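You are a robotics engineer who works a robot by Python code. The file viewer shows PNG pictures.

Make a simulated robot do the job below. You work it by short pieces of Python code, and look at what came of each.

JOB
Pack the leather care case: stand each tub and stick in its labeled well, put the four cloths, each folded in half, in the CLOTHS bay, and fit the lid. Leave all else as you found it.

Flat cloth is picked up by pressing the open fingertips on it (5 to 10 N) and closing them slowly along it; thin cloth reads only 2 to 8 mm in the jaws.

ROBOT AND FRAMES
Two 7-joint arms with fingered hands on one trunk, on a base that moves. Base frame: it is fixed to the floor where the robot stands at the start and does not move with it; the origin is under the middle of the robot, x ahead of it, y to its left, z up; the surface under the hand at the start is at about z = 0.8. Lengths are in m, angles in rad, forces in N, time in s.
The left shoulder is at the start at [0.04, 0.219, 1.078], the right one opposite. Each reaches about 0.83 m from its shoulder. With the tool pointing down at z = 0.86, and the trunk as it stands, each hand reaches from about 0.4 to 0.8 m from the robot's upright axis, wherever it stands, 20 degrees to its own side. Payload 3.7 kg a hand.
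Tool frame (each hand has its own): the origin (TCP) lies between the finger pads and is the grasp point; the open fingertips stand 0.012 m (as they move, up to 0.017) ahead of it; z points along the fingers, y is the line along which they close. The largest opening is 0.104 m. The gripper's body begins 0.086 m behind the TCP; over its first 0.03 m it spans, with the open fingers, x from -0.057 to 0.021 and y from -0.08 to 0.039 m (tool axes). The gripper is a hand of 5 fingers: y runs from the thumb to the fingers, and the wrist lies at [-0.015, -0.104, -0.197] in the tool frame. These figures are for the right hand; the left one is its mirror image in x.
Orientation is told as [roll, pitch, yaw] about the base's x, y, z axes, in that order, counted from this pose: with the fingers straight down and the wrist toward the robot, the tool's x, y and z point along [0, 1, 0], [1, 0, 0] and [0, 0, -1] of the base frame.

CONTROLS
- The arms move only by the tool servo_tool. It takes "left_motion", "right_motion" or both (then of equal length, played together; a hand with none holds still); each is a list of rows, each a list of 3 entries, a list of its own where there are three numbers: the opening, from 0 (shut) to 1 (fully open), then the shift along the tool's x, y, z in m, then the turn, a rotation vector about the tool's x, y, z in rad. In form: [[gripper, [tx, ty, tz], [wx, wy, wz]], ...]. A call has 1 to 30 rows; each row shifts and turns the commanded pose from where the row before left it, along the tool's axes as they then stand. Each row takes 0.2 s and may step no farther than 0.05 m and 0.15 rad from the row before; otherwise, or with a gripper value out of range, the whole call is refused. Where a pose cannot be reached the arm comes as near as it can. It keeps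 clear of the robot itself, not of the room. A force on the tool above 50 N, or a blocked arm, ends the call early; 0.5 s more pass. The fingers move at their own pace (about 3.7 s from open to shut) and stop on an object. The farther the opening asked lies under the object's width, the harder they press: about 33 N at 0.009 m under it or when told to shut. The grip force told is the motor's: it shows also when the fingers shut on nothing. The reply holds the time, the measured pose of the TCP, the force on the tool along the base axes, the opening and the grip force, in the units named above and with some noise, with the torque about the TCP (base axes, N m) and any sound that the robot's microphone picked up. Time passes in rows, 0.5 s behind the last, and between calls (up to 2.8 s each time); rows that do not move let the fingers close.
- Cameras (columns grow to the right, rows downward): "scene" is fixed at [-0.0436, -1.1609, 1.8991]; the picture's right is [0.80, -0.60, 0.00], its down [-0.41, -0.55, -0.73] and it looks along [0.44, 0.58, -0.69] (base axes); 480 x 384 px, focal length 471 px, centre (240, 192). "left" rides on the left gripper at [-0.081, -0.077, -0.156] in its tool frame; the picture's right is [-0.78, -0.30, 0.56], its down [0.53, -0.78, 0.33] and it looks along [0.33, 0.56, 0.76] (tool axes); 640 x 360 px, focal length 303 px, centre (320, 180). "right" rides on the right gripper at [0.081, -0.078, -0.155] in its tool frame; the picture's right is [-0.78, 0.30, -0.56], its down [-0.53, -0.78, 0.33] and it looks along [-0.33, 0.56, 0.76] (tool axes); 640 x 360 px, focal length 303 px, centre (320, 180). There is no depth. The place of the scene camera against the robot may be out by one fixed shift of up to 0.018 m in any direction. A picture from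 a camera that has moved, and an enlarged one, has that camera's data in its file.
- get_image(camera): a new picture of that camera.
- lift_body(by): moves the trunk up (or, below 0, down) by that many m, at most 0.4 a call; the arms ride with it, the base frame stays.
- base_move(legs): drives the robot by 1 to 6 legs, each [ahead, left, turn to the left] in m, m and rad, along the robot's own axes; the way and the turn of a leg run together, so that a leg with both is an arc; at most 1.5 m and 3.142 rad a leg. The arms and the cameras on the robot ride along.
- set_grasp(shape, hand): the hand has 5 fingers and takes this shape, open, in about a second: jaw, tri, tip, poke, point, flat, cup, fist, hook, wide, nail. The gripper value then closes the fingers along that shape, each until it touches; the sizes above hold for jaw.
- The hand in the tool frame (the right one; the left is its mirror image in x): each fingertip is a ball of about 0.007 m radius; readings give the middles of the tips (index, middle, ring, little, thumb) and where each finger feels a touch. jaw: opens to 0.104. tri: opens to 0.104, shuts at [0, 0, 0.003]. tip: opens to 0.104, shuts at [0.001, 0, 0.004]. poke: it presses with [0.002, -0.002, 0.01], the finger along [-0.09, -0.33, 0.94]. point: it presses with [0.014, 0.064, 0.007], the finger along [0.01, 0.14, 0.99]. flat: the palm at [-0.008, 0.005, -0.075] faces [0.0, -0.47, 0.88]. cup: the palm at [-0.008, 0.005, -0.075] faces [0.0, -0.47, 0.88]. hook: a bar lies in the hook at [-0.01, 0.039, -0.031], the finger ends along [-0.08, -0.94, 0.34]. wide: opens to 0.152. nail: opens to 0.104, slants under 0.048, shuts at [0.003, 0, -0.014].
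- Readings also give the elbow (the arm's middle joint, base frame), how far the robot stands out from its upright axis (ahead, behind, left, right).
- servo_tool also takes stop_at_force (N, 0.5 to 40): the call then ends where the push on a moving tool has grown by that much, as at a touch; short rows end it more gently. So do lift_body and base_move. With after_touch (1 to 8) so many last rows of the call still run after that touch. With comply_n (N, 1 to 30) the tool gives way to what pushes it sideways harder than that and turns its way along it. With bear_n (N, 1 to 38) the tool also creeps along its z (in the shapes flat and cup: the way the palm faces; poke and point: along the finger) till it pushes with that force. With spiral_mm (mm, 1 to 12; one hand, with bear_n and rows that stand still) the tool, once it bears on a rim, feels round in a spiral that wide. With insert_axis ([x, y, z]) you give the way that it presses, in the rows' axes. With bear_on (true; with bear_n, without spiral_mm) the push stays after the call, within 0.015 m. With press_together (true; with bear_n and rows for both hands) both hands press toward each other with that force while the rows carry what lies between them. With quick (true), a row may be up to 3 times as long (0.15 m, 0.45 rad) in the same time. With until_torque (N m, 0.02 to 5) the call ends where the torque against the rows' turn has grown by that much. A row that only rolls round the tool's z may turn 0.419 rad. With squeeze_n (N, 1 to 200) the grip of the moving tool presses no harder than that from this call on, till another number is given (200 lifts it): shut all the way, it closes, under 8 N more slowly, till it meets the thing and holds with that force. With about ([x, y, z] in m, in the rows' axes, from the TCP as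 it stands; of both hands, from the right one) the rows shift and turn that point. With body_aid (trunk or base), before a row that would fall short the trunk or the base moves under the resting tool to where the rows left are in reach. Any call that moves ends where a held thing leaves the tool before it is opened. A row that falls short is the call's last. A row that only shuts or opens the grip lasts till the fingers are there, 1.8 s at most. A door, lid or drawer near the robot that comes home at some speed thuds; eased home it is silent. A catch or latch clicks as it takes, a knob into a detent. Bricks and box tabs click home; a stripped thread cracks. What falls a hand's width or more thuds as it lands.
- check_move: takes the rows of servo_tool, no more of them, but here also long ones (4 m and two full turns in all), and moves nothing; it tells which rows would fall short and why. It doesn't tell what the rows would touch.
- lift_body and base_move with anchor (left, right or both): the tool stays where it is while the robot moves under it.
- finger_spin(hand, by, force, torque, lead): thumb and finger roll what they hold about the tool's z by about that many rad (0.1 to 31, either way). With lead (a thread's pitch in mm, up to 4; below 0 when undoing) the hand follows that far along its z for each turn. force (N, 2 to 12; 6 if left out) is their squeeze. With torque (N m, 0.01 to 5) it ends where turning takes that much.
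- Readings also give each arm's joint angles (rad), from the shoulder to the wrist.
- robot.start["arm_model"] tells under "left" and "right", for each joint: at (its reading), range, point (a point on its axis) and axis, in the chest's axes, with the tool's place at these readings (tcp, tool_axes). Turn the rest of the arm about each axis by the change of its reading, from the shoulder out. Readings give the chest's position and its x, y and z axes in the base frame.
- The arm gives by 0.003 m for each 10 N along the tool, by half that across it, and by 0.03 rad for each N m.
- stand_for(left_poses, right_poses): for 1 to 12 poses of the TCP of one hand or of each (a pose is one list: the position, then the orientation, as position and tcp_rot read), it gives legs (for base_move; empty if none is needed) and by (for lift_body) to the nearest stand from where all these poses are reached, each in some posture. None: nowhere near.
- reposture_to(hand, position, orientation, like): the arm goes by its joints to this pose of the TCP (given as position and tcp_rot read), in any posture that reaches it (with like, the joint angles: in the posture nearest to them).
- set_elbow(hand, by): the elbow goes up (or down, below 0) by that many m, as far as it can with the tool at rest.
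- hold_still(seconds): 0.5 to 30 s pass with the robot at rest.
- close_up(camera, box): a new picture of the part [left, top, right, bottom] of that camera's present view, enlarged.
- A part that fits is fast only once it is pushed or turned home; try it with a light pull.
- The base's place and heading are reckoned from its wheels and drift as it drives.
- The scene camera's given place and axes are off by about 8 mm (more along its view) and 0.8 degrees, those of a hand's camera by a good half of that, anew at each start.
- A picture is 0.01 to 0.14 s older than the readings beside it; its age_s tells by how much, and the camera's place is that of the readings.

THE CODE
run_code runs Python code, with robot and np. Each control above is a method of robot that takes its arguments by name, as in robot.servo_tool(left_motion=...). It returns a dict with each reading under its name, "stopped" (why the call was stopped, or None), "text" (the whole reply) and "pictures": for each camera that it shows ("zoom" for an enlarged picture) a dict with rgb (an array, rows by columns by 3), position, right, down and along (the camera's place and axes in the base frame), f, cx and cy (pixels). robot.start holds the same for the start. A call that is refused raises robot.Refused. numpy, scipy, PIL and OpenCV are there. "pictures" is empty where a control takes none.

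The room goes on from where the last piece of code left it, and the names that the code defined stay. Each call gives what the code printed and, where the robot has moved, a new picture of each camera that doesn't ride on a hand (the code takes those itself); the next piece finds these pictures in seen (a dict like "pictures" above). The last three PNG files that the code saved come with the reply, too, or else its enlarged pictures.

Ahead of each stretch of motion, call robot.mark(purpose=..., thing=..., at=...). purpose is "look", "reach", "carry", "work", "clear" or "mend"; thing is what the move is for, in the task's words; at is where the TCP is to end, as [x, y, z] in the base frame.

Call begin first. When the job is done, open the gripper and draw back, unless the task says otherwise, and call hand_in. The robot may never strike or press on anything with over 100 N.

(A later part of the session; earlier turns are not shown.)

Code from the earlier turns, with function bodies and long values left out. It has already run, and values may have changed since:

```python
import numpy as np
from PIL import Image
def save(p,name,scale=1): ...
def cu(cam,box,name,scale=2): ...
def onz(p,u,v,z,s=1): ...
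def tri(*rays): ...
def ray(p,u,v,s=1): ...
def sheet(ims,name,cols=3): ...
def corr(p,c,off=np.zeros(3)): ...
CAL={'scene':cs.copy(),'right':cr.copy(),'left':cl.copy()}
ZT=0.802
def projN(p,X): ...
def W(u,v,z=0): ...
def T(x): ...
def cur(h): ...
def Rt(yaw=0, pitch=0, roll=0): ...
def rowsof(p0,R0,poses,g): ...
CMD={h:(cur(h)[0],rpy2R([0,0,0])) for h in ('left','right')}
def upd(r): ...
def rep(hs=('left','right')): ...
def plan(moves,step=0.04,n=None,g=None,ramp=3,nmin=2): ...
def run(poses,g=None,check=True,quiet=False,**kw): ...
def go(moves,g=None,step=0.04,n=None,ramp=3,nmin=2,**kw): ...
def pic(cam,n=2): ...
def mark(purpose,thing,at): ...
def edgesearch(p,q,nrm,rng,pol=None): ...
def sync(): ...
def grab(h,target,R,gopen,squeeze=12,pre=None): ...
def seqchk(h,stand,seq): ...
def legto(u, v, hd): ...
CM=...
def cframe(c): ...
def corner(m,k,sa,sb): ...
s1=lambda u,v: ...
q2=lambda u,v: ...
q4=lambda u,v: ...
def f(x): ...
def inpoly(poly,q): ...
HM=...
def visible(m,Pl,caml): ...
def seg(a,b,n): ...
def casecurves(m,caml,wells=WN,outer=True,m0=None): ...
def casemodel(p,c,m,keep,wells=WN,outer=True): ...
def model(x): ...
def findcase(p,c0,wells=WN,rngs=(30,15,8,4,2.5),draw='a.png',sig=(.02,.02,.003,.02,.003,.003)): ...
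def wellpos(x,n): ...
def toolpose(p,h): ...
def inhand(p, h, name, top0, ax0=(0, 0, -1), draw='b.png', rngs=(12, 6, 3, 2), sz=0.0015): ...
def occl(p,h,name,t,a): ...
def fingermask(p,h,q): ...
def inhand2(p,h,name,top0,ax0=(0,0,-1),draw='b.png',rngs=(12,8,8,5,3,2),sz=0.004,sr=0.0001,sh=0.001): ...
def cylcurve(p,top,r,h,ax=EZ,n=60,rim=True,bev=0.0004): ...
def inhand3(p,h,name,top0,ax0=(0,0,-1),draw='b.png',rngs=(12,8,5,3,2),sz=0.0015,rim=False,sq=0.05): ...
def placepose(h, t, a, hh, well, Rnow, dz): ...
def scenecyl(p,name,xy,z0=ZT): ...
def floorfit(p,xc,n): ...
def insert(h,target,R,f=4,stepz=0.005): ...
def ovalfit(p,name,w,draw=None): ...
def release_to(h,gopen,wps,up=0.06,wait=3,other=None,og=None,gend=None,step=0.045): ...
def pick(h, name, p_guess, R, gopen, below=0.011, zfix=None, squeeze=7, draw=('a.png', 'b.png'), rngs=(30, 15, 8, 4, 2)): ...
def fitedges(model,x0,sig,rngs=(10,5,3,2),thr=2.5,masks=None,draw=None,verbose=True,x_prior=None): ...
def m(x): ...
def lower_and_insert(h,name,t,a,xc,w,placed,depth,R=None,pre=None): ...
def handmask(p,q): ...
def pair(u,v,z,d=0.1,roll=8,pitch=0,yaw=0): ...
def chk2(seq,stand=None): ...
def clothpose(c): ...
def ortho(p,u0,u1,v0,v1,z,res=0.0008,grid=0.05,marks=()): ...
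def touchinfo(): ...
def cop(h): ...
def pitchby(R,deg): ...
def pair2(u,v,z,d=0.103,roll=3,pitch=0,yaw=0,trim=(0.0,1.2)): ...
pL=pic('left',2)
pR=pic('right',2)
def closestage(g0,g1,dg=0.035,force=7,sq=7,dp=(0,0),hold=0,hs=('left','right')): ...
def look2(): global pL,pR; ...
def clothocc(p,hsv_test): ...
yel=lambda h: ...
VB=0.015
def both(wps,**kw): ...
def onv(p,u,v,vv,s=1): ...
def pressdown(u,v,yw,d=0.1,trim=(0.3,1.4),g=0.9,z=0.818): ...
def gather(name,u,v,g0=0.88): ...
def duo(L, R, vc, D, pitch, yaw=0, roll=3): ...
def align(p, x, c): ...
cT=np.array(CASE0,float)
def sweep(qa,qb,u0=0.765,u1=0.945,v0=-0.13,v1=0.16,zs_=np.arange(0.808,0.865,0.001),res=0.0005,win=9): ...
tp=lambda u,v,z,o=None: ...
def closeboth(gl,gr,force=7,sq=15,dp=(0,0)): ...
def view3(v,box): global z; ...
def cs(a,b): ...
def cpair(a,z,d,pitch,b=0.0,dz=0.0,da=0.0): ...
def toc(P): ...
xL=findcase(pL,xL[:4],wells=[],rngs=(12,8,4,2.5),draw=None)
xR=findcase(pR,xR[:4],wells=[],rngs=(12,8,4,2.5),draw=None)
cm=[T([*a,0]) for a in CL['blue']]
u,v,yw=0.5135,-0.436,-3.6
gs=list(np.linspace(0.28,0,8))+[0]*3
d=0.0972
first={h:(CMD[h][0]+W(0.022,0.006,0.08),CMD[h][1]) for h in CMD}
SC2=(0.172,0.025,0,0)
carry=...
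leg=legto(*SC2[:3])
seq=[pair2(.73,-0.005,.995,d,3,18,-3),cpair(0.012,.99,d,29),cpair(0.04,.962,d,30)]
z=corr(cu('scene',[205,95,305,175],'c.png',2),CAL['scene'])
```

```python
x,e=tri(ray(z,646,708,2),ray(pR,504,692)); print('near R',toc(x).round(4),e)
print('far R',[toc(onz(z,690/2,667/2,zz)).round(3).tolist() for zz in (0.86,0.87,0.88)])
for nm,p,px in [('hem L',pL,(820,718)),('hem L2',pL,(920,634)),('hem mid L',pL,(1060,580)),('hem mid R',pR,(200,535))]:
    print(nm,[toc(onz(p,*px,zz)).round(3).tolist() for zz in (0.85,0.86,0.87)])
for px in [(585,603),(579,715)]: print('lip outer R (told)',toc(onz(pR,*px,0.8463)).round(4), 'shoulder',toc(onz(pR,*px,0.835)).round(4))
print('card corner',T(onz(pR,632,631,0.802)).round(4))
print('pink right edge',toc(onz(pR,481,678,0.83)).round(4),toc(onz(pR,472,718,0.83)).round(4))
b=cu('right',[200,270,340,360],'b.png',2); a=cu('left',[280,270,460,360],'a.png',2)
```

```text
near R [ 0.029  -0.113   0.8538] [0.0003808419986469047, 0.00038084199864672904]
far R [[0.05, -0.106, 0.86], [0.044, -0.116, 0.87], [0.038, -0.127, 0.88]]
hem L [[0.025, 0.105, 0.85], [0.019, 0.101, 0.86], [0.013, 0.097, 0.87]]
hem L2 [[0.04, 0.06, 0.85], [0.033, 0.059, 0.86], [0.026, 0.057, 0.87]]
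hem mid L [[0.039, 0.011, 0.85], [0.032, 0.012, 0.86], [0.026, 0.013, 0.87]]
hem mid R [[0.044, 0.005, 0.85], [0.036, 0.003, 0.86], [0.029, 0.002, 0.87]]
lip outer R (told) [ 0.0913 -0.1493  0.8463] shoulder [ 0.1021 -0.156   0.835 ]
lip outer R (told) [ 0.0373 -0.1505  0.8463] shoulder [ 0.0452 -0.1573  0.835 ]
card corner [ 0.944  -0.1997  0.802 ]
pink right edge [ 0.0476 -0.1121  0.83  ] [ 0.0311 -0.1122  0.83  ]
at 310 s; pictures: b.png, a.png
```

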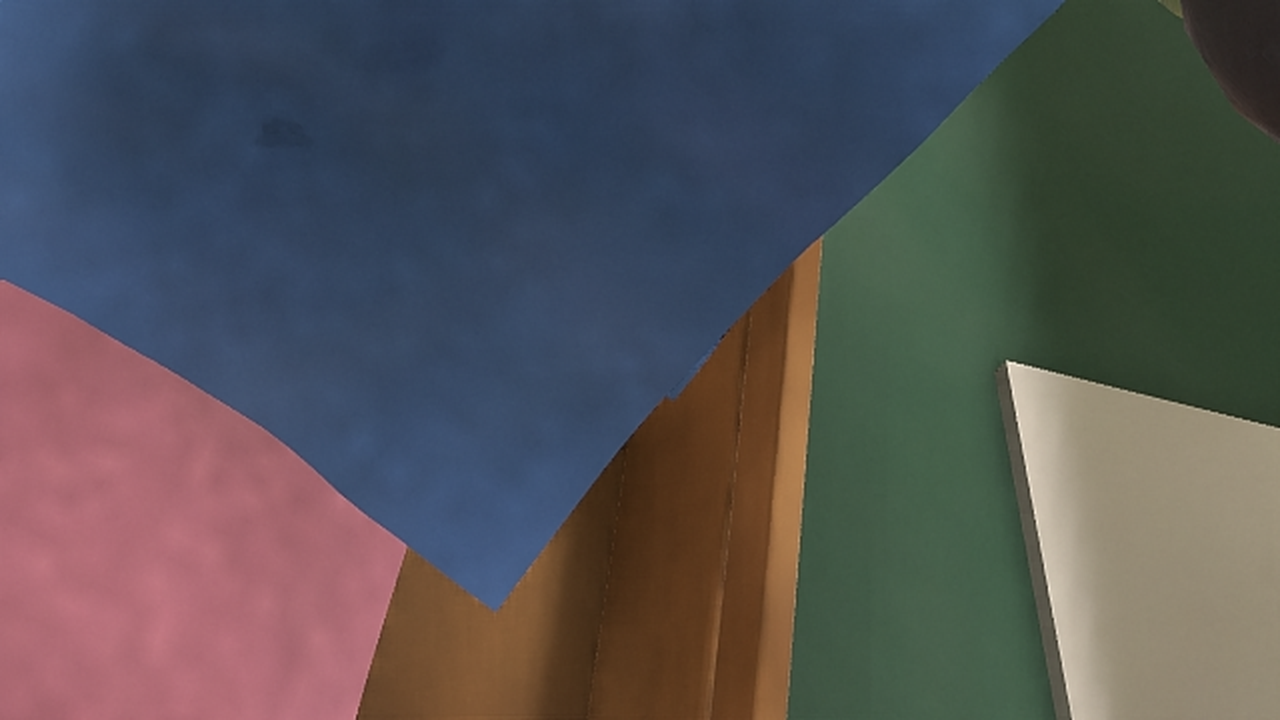

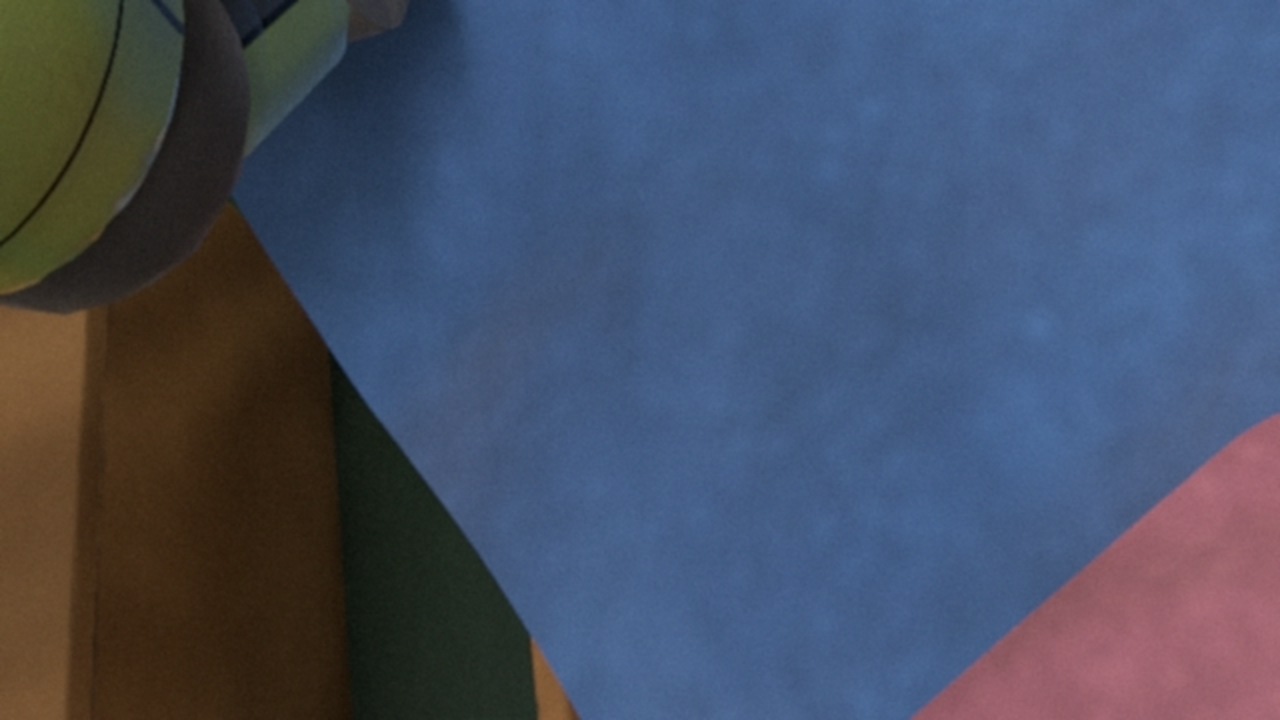

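```python
d=0.097
lay=[cpair(0.115,.945,d,30,0.0,0.0,0.006),cpair(0.122,.921,d,29,0.0,0.0,0.008),cpair(0.095,.912,d,28,0.0,0,0.006),cpair(0.068,.897,d,28,0.0,0,0.003),cpair(0.044,.876,d,28,0.0,0,0.0)]
print(chk2(lay))
sync()
r=go({h:[(w[h][0],w[h][1],0.012) for w in lay] for h in ('left','right')},g={'left':0,'right':0},step=0.013)
look2()
z=corr(cu('scene',[185,105,305,201],'c.png',2),CAL['scene'])
```

```text
ok
left T [0.8766 0.1109 0.8754] err [ 0.8 -0.1 -0.6] [ 0.002  0.    -0.001] F [-0.3, 0.0, 0.0] w 0.0048 ff 20.4 elb [0.4978 0.367  0.9991] q [1.278, 0.449, -1.365, 1.393, 0.309, -0.913, 1.215]
right T [ 0.8647 -0.0825  0.8759] err [-0.3  0.3 -0.1] [0.    0.002 0.002] F [-0.6, -0.2, 0.4] w 0.0037 ff 20.0 elb [ 0.497  -0.3282  1.0411] q [1.436, 0.508, -1.634, 1.485, -2.845, 0.99, -1.63]
t 314.5 stopped None base [0.1755, -0.0029, -0.174] chest z 1.0799
at 315 s; pictures: scene, a.png, b.png, c.png
```

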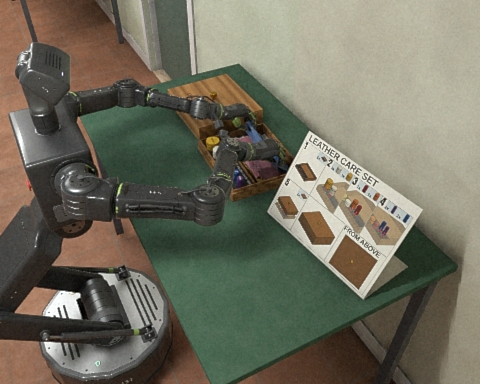

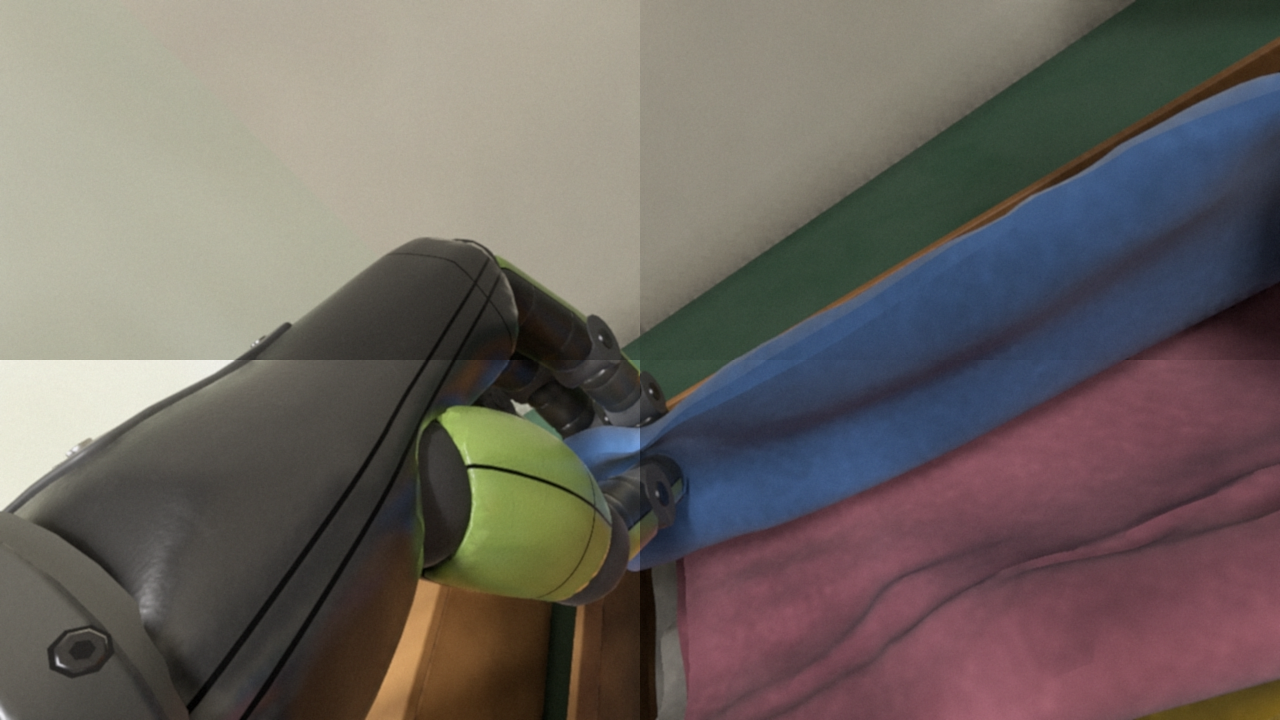

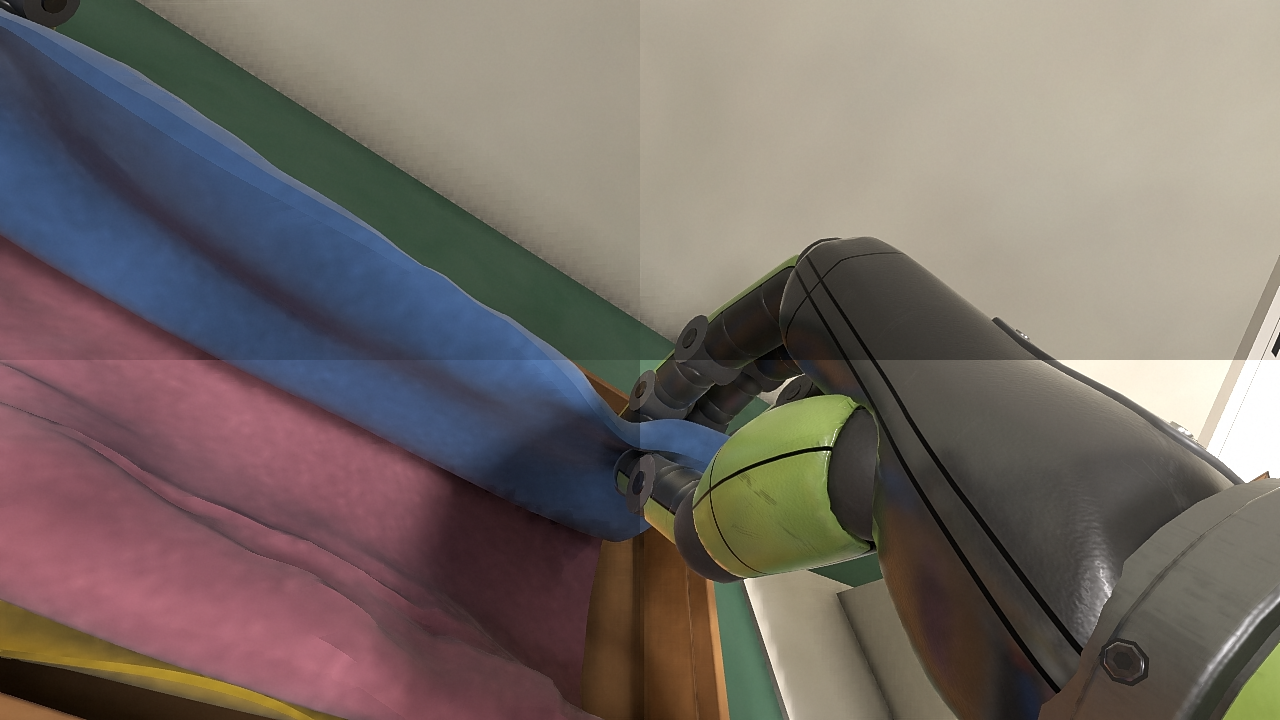

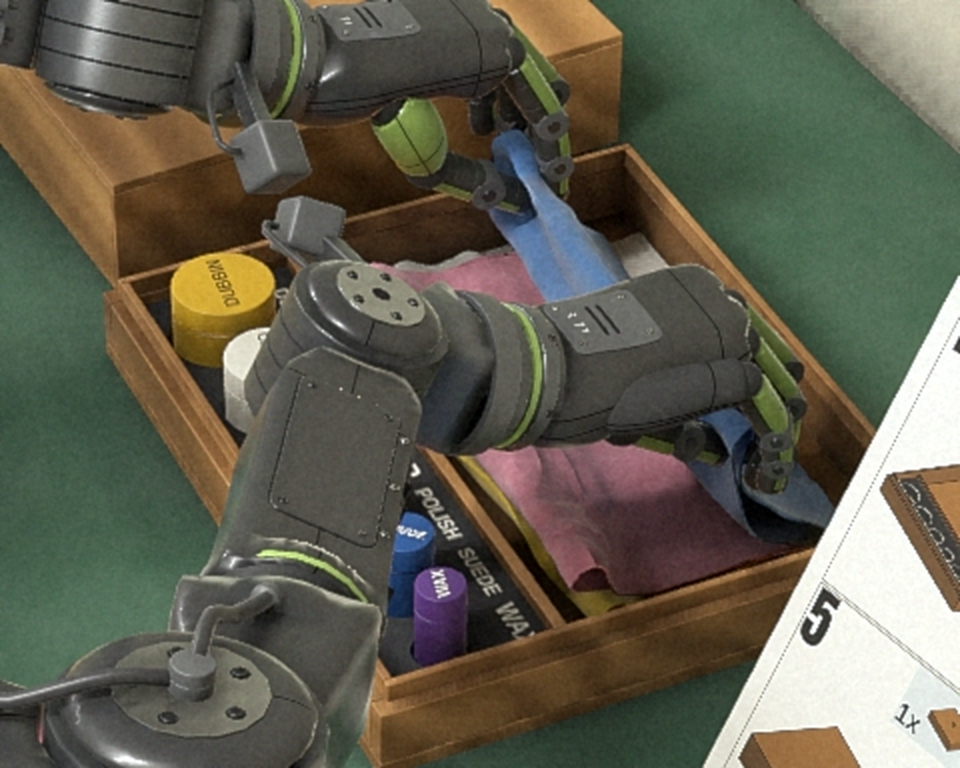

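```python
z1=corr(cu('scene',[235,115,275,147],'a.png',2),CAL['scene']); z2=corr(cu('scene',[260,148,300,180],'b.png',2),CAL['scene'])
for nm,px in [('hem L',(607,240)),('hem R',(828,528))]:
    print(nm,[toc(onz(z,px[0]/2,px[1]/2,zz)).round(3).tolist() for zz in (0.82,0.83,0.84)])
a=cu('left',[290,230,420,320],'c.png',2)
```

```text
hem L [[0.102, 0.119, 0.82], [0.095, 0.107, 0.83], [0.089, 0.095, 0.84]]
hem R [[0.095, -0.113, 0.82], [0.089, -0.123, 0.83], [0.082, -0.133, 0.84]]
at 315 s; pictures: a.png, b.png, c.png
```

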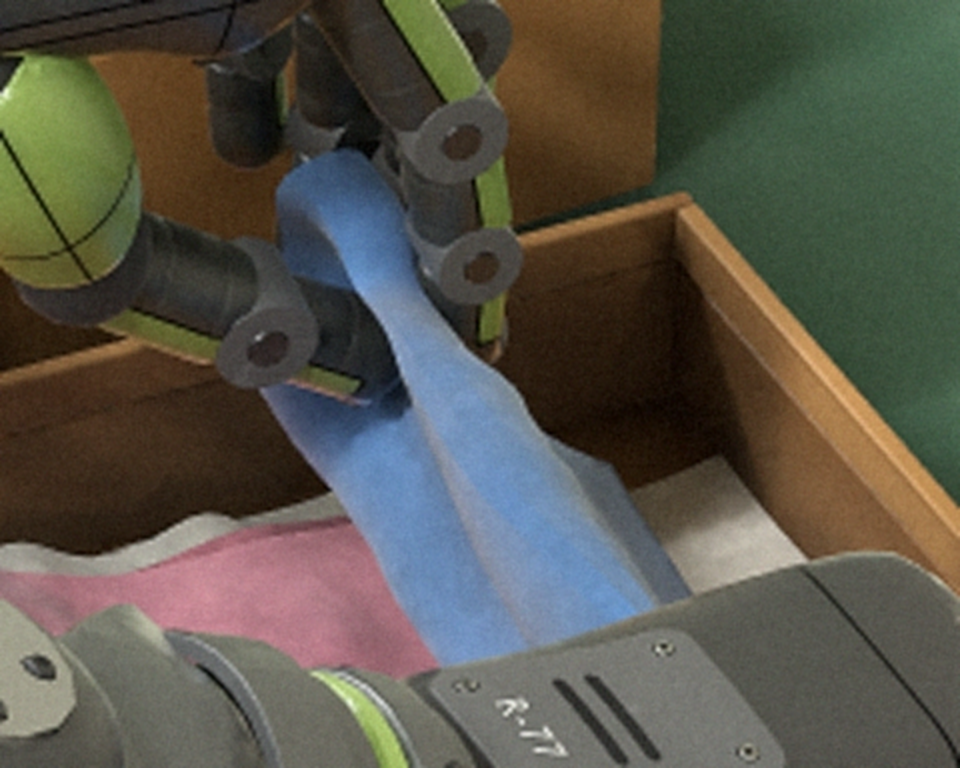

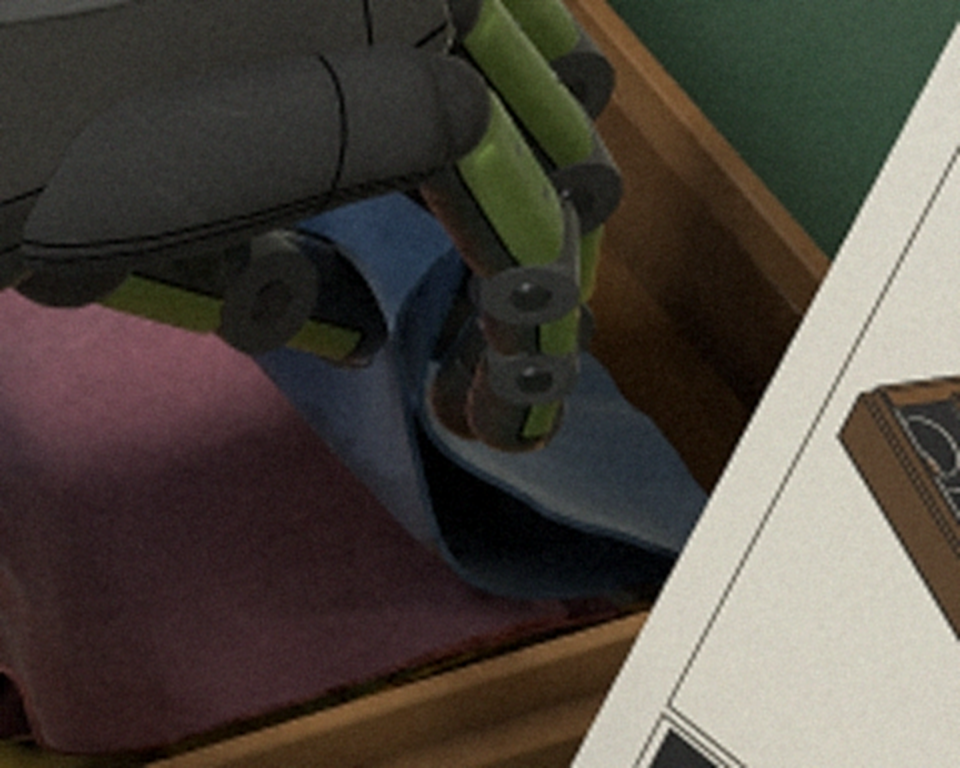

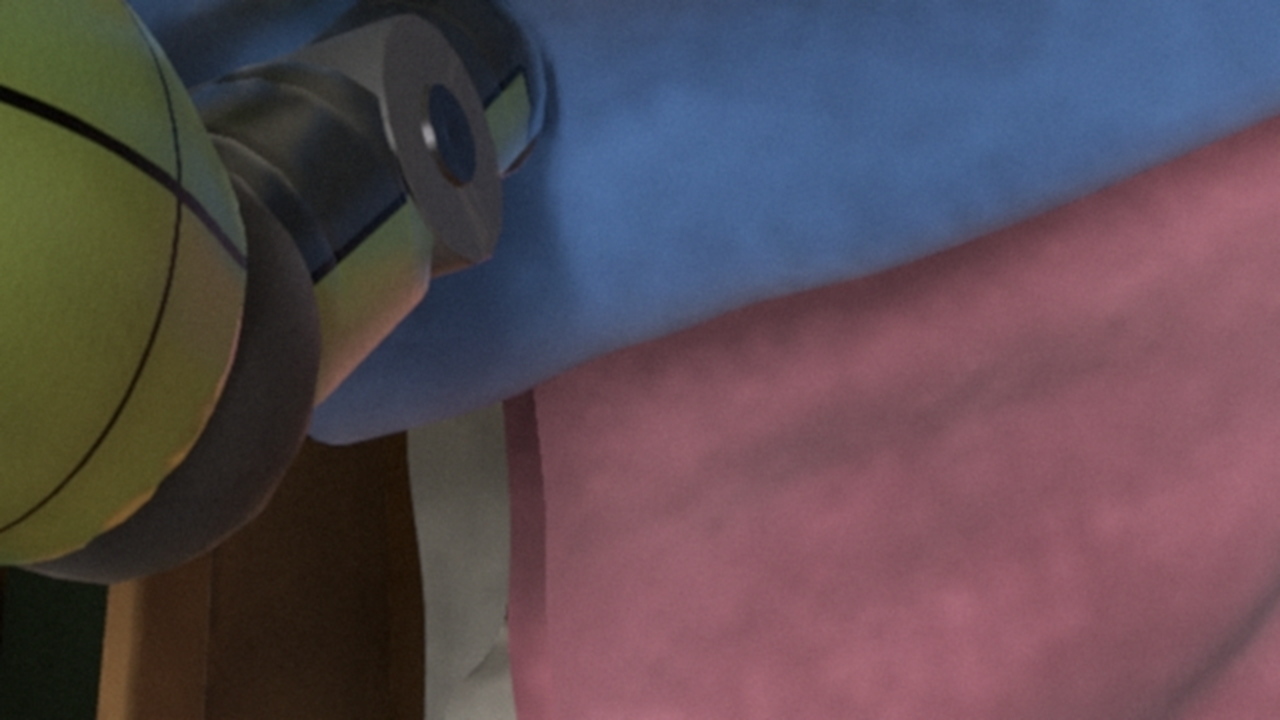

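```python
sync()
e=cpair(0.045,.869,d,28,0,0,0)
r=go({h:[e[h]] for h in e},g={'left':0,'right':0},step=0.005,ramp=1,quiet=True)
mark('clear','blue cloth',W(0.77,VB,0.945))
w1=cpair(0.008,.880,d,27); w2=pair2(.77,VB-0.003,.945,0.099,3,20)
P=plan({h:[(w1[h][0],w1[h][1],0.02),w2[h]] for h in e},step=0.02)
P={h:[CMD[h]]*4+P[h] for h in P}
r=run(P,{'left':0.32,'right':0.32})
look2()
sheet([ortho(p,0.74,0.98,-0.15,0.18,0.835,0.0005) for p in (pL,pR)],'c.png',2)
```

```text
left T [0.7697 0.1105 0.9447] err [-0.4 -0.4 -0.3] [-0.003  0.003  0.001] F [-0.2, -0.5, 0.2] w 0.034 ff 0.1 elb [0.4889 0.4011 1.0379] q [1.401, 0.567, -1.307, 1.833, 0.557, -1.37, 1.248]
right T [ 0.7699 -0.087   0.9448] err [-0.1 -0.  -0.2] [-0.     0.    -0.005] F [-0.5, -0.4, 0.4] w 0.0337 ff 0.0 elb [ 0.4721 -0.376   1.0872] q [1.597, 0.682, -1.567, 1.874, -2.519, 1.222, -1.756]
t 319.5 stopped None base [0.1755, -0.0029, -0.174] chest z 1.0796
at 320 s; pictures: scene, a.png, b.png, c.png
```

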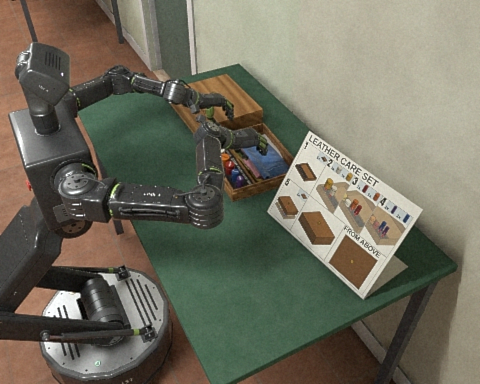

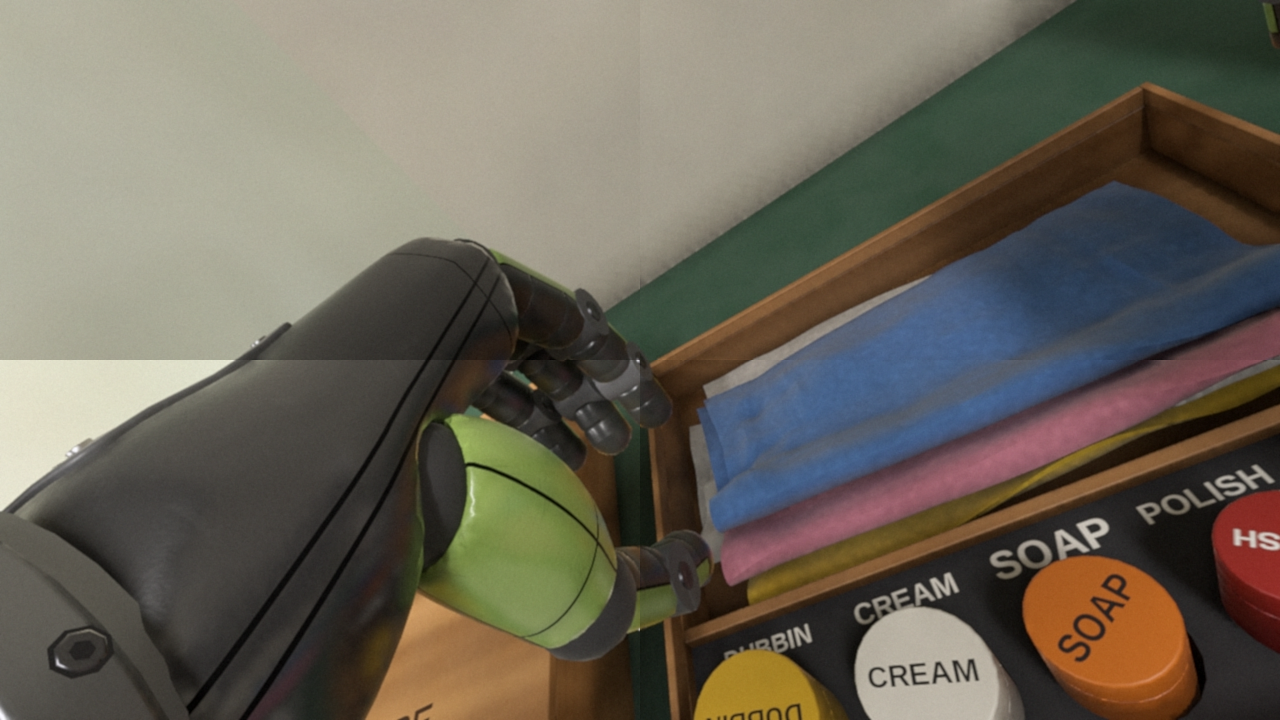

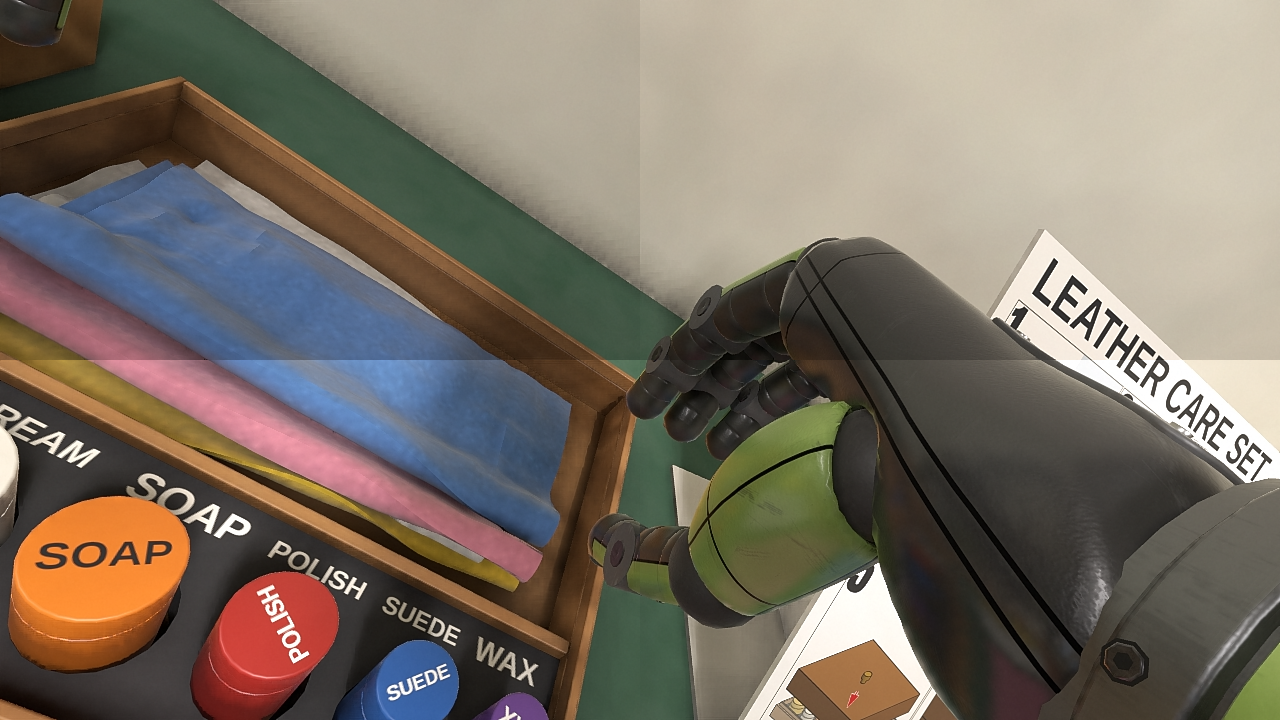

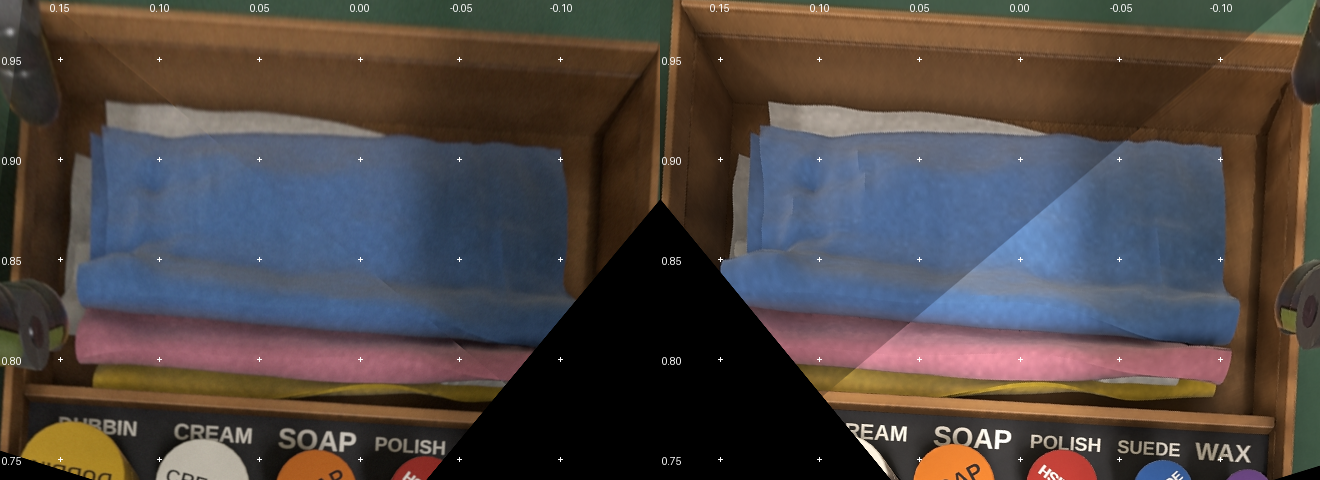

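```python
xL=findcase(pL,xL[:4],wells=[],rngs=(15,8,4,2.5),draw=None); xR=findcase(pR,xR[:4],wells=[],rngs=(15,8,4,2.5),draw=None)
print('L',T(xL[:3]),np.degrees(xL[3])+9.8,'R',T(xR[:3]),np.degrees(xR[3])+9.8)
xL_case,xR_case=xL.copy(),xR.copy(); pLc,pRc=pL,pR
qL=align(pL,xL,cT); qR=align(pR,xR,cT)
for nm,a_,b_ in [('blue top L',(706,402),(180,163)),('blue bottom L',(697,411),(166,160)),('blue fold L',(712,500),(12,193))]:
    x,e=tri(ray(qL,*a_),ray(qR,*b_)); print(nm,T(x).round(4),np.round(e,4))
z=corr(cu('scene',[160,68,270,156],'a.png',2),CAL['scene'])
b=cu('right',[0,0,320,180],'b.png',2)
```

```text
fit n 75 inl 75 med 0.11 x [ 0.8169 -0.1231  0.7982 -0.2331  0.001  -0.0008] sd [0.0003 0.0003 0.0004 0.0024 0.0026 0.0021]
  quality 0.99
fit n 53 inl 51 med 0.11 x [ 0.8167 -0.1217  0.802  -0.2281  0.0006  0.0005] sd [0.0003 0.0004 0.0004 0.0024 0.0028 0.0028]
  quality 0.63
L [0.8259 0.0178 0.7982] -3.553354965237835 R [0.8255 0.0191 0.802 ] -3.2700147846791463
blue top L [0.9035 0.1343 0.8336] [0.0006 0.0006]
blue bottom L [0.9134 0.1468 0.8217] [0.0004 0.0004]
blue fold L [0.8104 0.1283 0.8616] [0.0009 0.0009]
at 320 s; pictures: a.png, b.png
```

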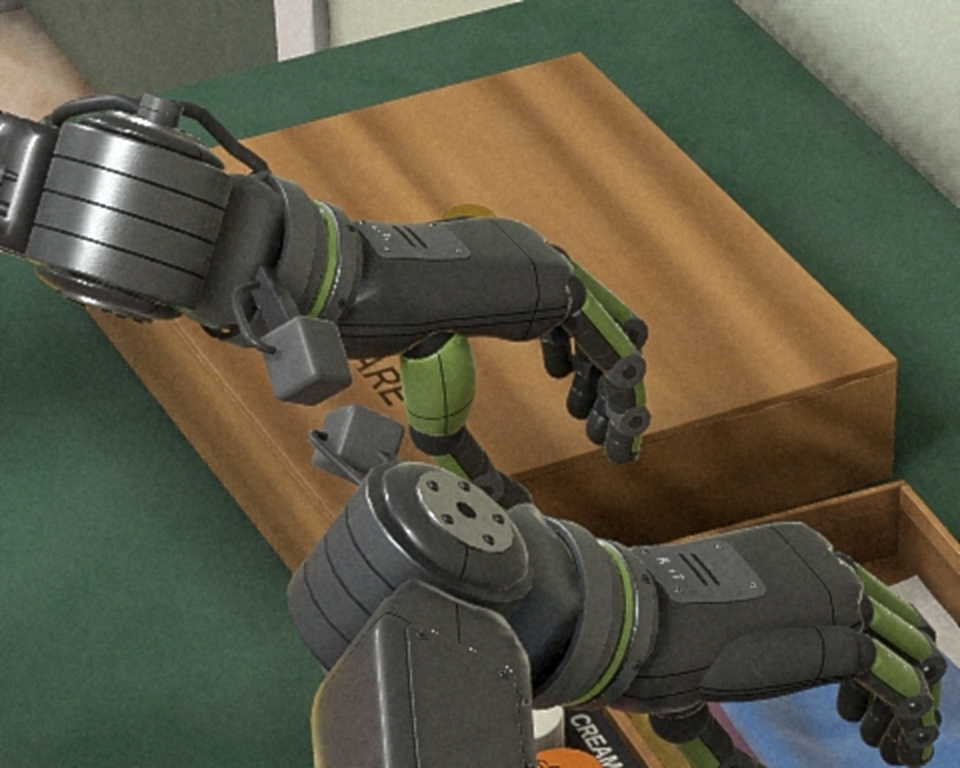

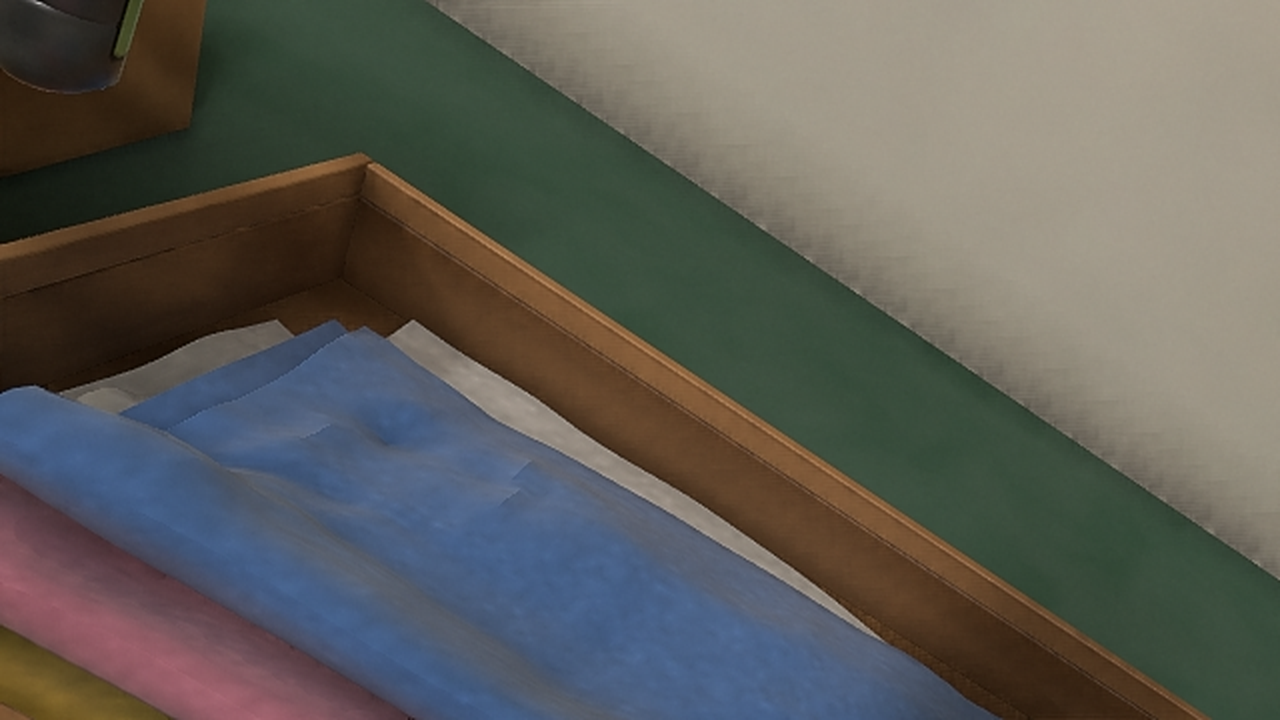

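```python
def camat(h,p,R):
    c=pRc if h=='right' else pLc; st=c['state']
    p0=np.array(st[h+'_position']); R0=cur(h)[1]
    q={k:c[k] for k in ('f','cx','cy')}; M=R@R0.T
    q['position']=p+M@(np.array(c['position'])-p0)
    for k in ('right','down','along'): q[k]=M@np.array(c[k])
    return q
F,Rm=cframe(xR_case[:4]); Ao,Bo=CM['Ao'],CM['Bo']
keyp=F(np.array([[-Ao,s*Bo,zz] for s in (-1,0,1) for zz in (0,0.033,0.06,0.115)]))
res=[]
for uu in np.arange(0.54,0.635,0.02):
  for vv in np.arange(-0.2,0.03,0.03):
    for zz in (0.84,0.87,0.9):
      for yaw in range(-20,41,10):
        for pit in (0,8,16,24):
            R_=Rt(yaw,pit,0); q=camat('right',W(uu,vv,zz),R_); pp=projN(q,keyp)
            m=np.minimum(np.minimum(pp[:,0],1280-pp[:,0]),np.minimum(pp[:,1],720-pp[:,1]))
            ok=(m>12)&~inpoly(HM,pp)&~inpoly(HM,pp+[25,15])
            wr=W(uu,vv,zz)+R_@np.array([-0.015,-0.104,-0.197]); ds=np.linalg.norm(wr-W(0.213,-0.194,1.08))
            if ds>0.24: res.append((int(ok.sum()),round(float(np.linalg.norm(q['position']-keyp.mean(0))),3),round(uu,2),round(vv,2),zz,yaw,pit,round(ds,3),T(q['position']).round(2).tolist()))
res.sort(key=lambda r:(-r[0],r[1])); 
for r_ in res[:25]: print(r_)
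print(len([r_ for r_ in res if r_[0]==12]))
```

```text
(9, 0.35, np.float64(0.62), np.float64(-0.17), 0.9, 40, 24, np.float64(0.303), [0.46, -0.19, 1.01])
(9, 0.391, np.float64(0.56), np.float64(-0.17), 0.9, 40, 24, np.float64(0.248), [0.4, -0.19, 1.01])
(8, 0.29, np.float64(0.62), np.float64(-0.05), 0.9, 40, 24, np.float64(0.286), [0.46, -0.07, 1.01])
(8, 0.303, np.float64(0.62), np.float64(-0.14), 0.9, 20, 24, np.float64(0.252), [0.47, -0.11, 1.01])
(8, 0.332, np.float64(0.58), np.float64(-0.08), 0.9, 40, 24, np.float64(0.246), [0.42, -0.1, 1.01])
(8, 0.332, np.float64(0.6), np.float64(-0.14), 0.9, 30, 24, np.float64(0.251), [0.44, -0.14, 1.01])
(8, 0.334, np.float64(0.62), np.float64(-0.17), 0.9, 30, 24, np.float64(0.277), [0.46, -0.17, 1.01])
(8, 0.363, np.float64(0.6), np.float64(-0.17), 0.9, 40, 24, np.float64(0.284), [0.44, -0.19, 1.01])
(8, 0.369, np.float64(0.62), np.float64(-0.2), 0.9, 40, 24, np.float64(0.314), [0.46, -0.22, 1.01])
(8, 0.376, np.float64(0.58), np.float64(-0.17), 0.9, 40, 24, np.float64(0.266), [0.42, -0.19, 1.01])
(8, 0.379, np.float64(0.58), np.float64(-0.2), 0.9, 30, 24, np.float64(0.251), [0.42, -0.2, 1.01])
(7, 0.225, np.float64(0.6), np.float64(-0.14), 0.87, -20, 0, np.float64(0.294), [0.56, -0.04, 1.02])
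(7, 0.226, np.float64(0.6), np.float64(-0.14), 0.87, -20, 8, np.float64(0.274), [0.54, -0.03, 1.01])
(7, 0.227, np.float64(0.6), np.float64(-0.14), 0.87, -20, 16, np.float64(0.259), [0.52, -0.02, 1.0])
(7, 0.227, np.float64(0.62), np.float64(-0.11), 0.9, -20, 24, np.float64(0.274), [0.52, 0.01, 1.01])
(7, 0.237, np.float64(0.62), np.float64(0.01), 0.87, -10, 16, np.float64(0.336), [0.52, 0.11, 1.0])
(7, 0.24, np.float64(0.62), np.float64(0.01), 0.87, -10, 24, np.float64(0.328), [0.5, 0.11, 0.98])
(7, 0.244, np.float64(0.62), np.float64(-0.11), 0.9, -10, 24, np.float64(0.256), [0.5, -0.01, 1.01])
(7, 0.246, np.float64(0.62), np.float64(0.01), 0.9, -20, 0, np.float64(0.379), [0.58, 0.11, 1.05])
(7, 0.247, np.float64(0.6), np.float64(-0.14), 0.9, -20, 16, np.float64(0.255), [0.52, -0.02, 1.03])
(7, 0.248, np.float64(0.6), np.float64(-0.14), 0.9, -20, 0, np.float64(0.294), [0.56, -0.04, 1.05])
(7, 0.248, np.float64(0.6), np.float64(-0.14), 0.9, -20, 8, np.float64(0.273), [0.54, -0.03, 1.04])
(7, 0.248, np.float64(0.62), np.float64(-0.02), 0.87, 10, 24, np.float64(0.279), [0.47, 0.04, 0.98])
(7, 0.251, np.float64(0.62), np.float64(0.01), 0.9, -10, 0, np.float64(0.367), [0.56, 0.1, 1.05])
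(7, 0.254, np.float64(0.62), np.float64(0.01), 0.9, -10, 8, np.float64(0.348), [0.54, 0.11, 1.04])
0
at 320 s; pictures: none, as the robot has not moved
```

```python
keyp=F(np.array([[-Ao,s*Bo,zz] for s in (-1,-0.5,0,0.5,1) for zz in (0,0.033,0.065)]))
res=[]
for uu in np.arange(0.56,0.625,0.02):
  for vv in np.arange(-0.2,0.03,0.03):
    for zz in (0.85,0.88,0.91):
      for yaw in range(-20,41,10):
        for pit in (0,10,20,30):
          for rol in (-30,-15,0,15,30):
            R_=Rt(yaw,pit,rol); q=camat('right',W(uu,vv,zz),R_); pp=projN(q,keyp)
            m=np.minimum(np.minimum(pp[:,0],1280-pp[:,0]),np.minimum(pp[:,1],720-pp[:,1]))
            if (m>12).sum()<11: continue
            ok=(m>12)&~inpoly(HM,pp)&~inpoly(HM,pp+[25,15])
            wr=W(uu,vv,zz)+R_@np.array([-0.015,-0.104,-0.197]); ds=np.linalg.norm(wr-W(0.213,-0.194,1.08))
            if ds>0.24: res.append((int(ok.sum()),round(float(np.linalg.norm(q['position']-keyp.mean(0))),3),round(float(uu),2),round(float(vv),2),zz,yaw,pit,rol,round(float(ds),3),T(q['position']).round(2).tolist()))
res.sort(key=lambda r:(-r[0],r[1])); sync(); k=0
for r_ in res[:60]:
    t=robot.check_move(right_motion=rowsof(*cur('right'),[(W(r_[2],r_[3],r_[4]),Rt(*r_[5:8]))],0.32))['text']
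    print(r_,t[:60].replace('\n',' '))
    k+=t.startswith('every')
    if k>8: break
```

```text
(15, 0.357, 0.62, -0.17, 0.91, 20, 20, 15, 0.294, [0.48, -0.18, 1.04]) every row is in reach right fingertips at the last pose, as 
(15, 0.358, 0.62, -0.2, 0.85, 10, 20, 30, 0.33, [0.49, -0.23, 0.99]) every row is in reach right fingertips at the last pose, as 
(15, 0.36, 0.62, -0.2, 0.88, 10, 0, 30, 0.352, [0.54, -0.22, 1.06]) every row is in reach right fingertips at the last pose, as 
(15, 0.36, 0.62, -0.17, 0.91, 20, 30, 15, 0.283, [0.46, -0.19, 1.02]) every row is in reach right fingertips at the last pose, as 
(15, 0.363, 0.62, -0.2, 0.85, 10, 30, 30, 0.327, [0.47, -0.23, 0.96]) every row is in reach right fingertips at the last pose, as 
(15, 0.364, 0.62, -0.2, 0.88, 20, 30, 15, 0.302, [0.46, -0.22, 0.99]) every row is in reach right fingertips at the last pose, as 
(15, 0.366, 0.62, -0.17, 0.91, 40, 30, 0, 0.298, [0.46, -0.2, 1.01]) every row is in reach right fingertips at the last pose, as 
(15, 0.367, 0.62, -0.2, 0.88, 10, 10, 30, 0.333, [0.52, -0.22, 1.04]) every row is in reach right fingertips at the last pose, as 
(15, 0.368, 0.6, -0.17, 0.91, 0, 20, 30, 0.255, [0.47, -0.18, 1.05]) every row is in reach right fingertips at the last pose, as
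at 320 s; pictures: scene
```

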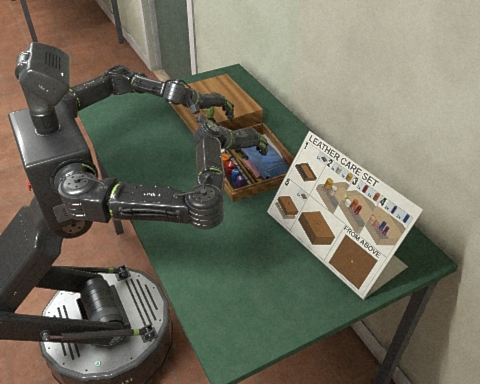

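```python
Rv=Rt(5,20,28); pv=W(0.60,-0.18,0.90)
q=camat('right',pv,Rv); print(projN(q,keyp).round(0).tolist())
RK=Rt(-5,0,0)
sync()
print(robot.check_move(left_motion=rowsof(*cur('left'),[(W(0.85,0.378,0.93),RK),(W(0.8545,0.3795,0.877),RK),(W(0.8545,0.3795,0.99),RK),(W(0.826,0.018,0.99),Rt(-8.5,0,0)),(W(0.826,0.018,0.9),Rt(-8.5,0,0))],0.5))['text'][:300])
mark('reach','lid',W(0.8545,0.3795,0.88))
r=go({'left':[(W(0.825,0.28,0.955),Rt(-3,7,1),0.05),(W(0.850,0.378,0.922),RK)],'right':[(W(0.67,-0.125,0.94),Rt(2,20,14),0.05),(pv,Rv)]},g={'left':0.5,'right':0.32},step=0.035)
pL=pic('left',2); pR=pic('right',3); save(pL,'a.png'); save(pR,'b.png',0.67)
z=corr(cu('scene',[160,68,310,188],'c.png',2),CAL['scene'])
```

```text
[[564.0, 460.0], [573.0, 415.0], [584.0, 364.0], [434.0, 400.0], [435.0, 352.0], [436.0, 300.0], [316.0, 344.0], [310.0, 295.0], [303.0, 241.0], [207.0, 292.0], [194.0, 242.0], [181.0, 188.0], [106.0, 244.0], [88.0, 194.0], [69.0, 139.0]]
every row is in reach
left fingertips at the last pose, as now bent (base frame): [[0.838, -0.136, 0.896], [0.844, -0.12, 0.896], [0.849, -0.105, 0.9], [0.856, -0.09, 0.913], [0.794, -0.115, 0.897]]
left T [0.8499 0.3784 0.9232] err [-0.   0.4  1.2] [-0.003 -0.003  0.003] F [0.0, 0.0, 0.0] w 0.0513 ff 0.1 elb [0.4605 0.4469 1.0631] q [1.489, 0.742, -1.216, 0.997, 1.264, -1.141, 0.15]
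right T [ 0.6004 -0.1801  0.9001] err [ 0.4 -0.2  0.1] [ 0.    -0.002 -0.   ] F [0.2, 0.1, -0.1] w 0.0337 ff 0.1 elb [ 0.2508 -0.5067  1.0681] q [1.372, 1.51, -1.597, 2.367, -2.484, 0.459, -1.773]
t 322.2 stopped None base [0.1755, -0.0029, -0.174] chest z 1.0759
at 322 s; pictures: scene, a.png, b.png, c.png
```

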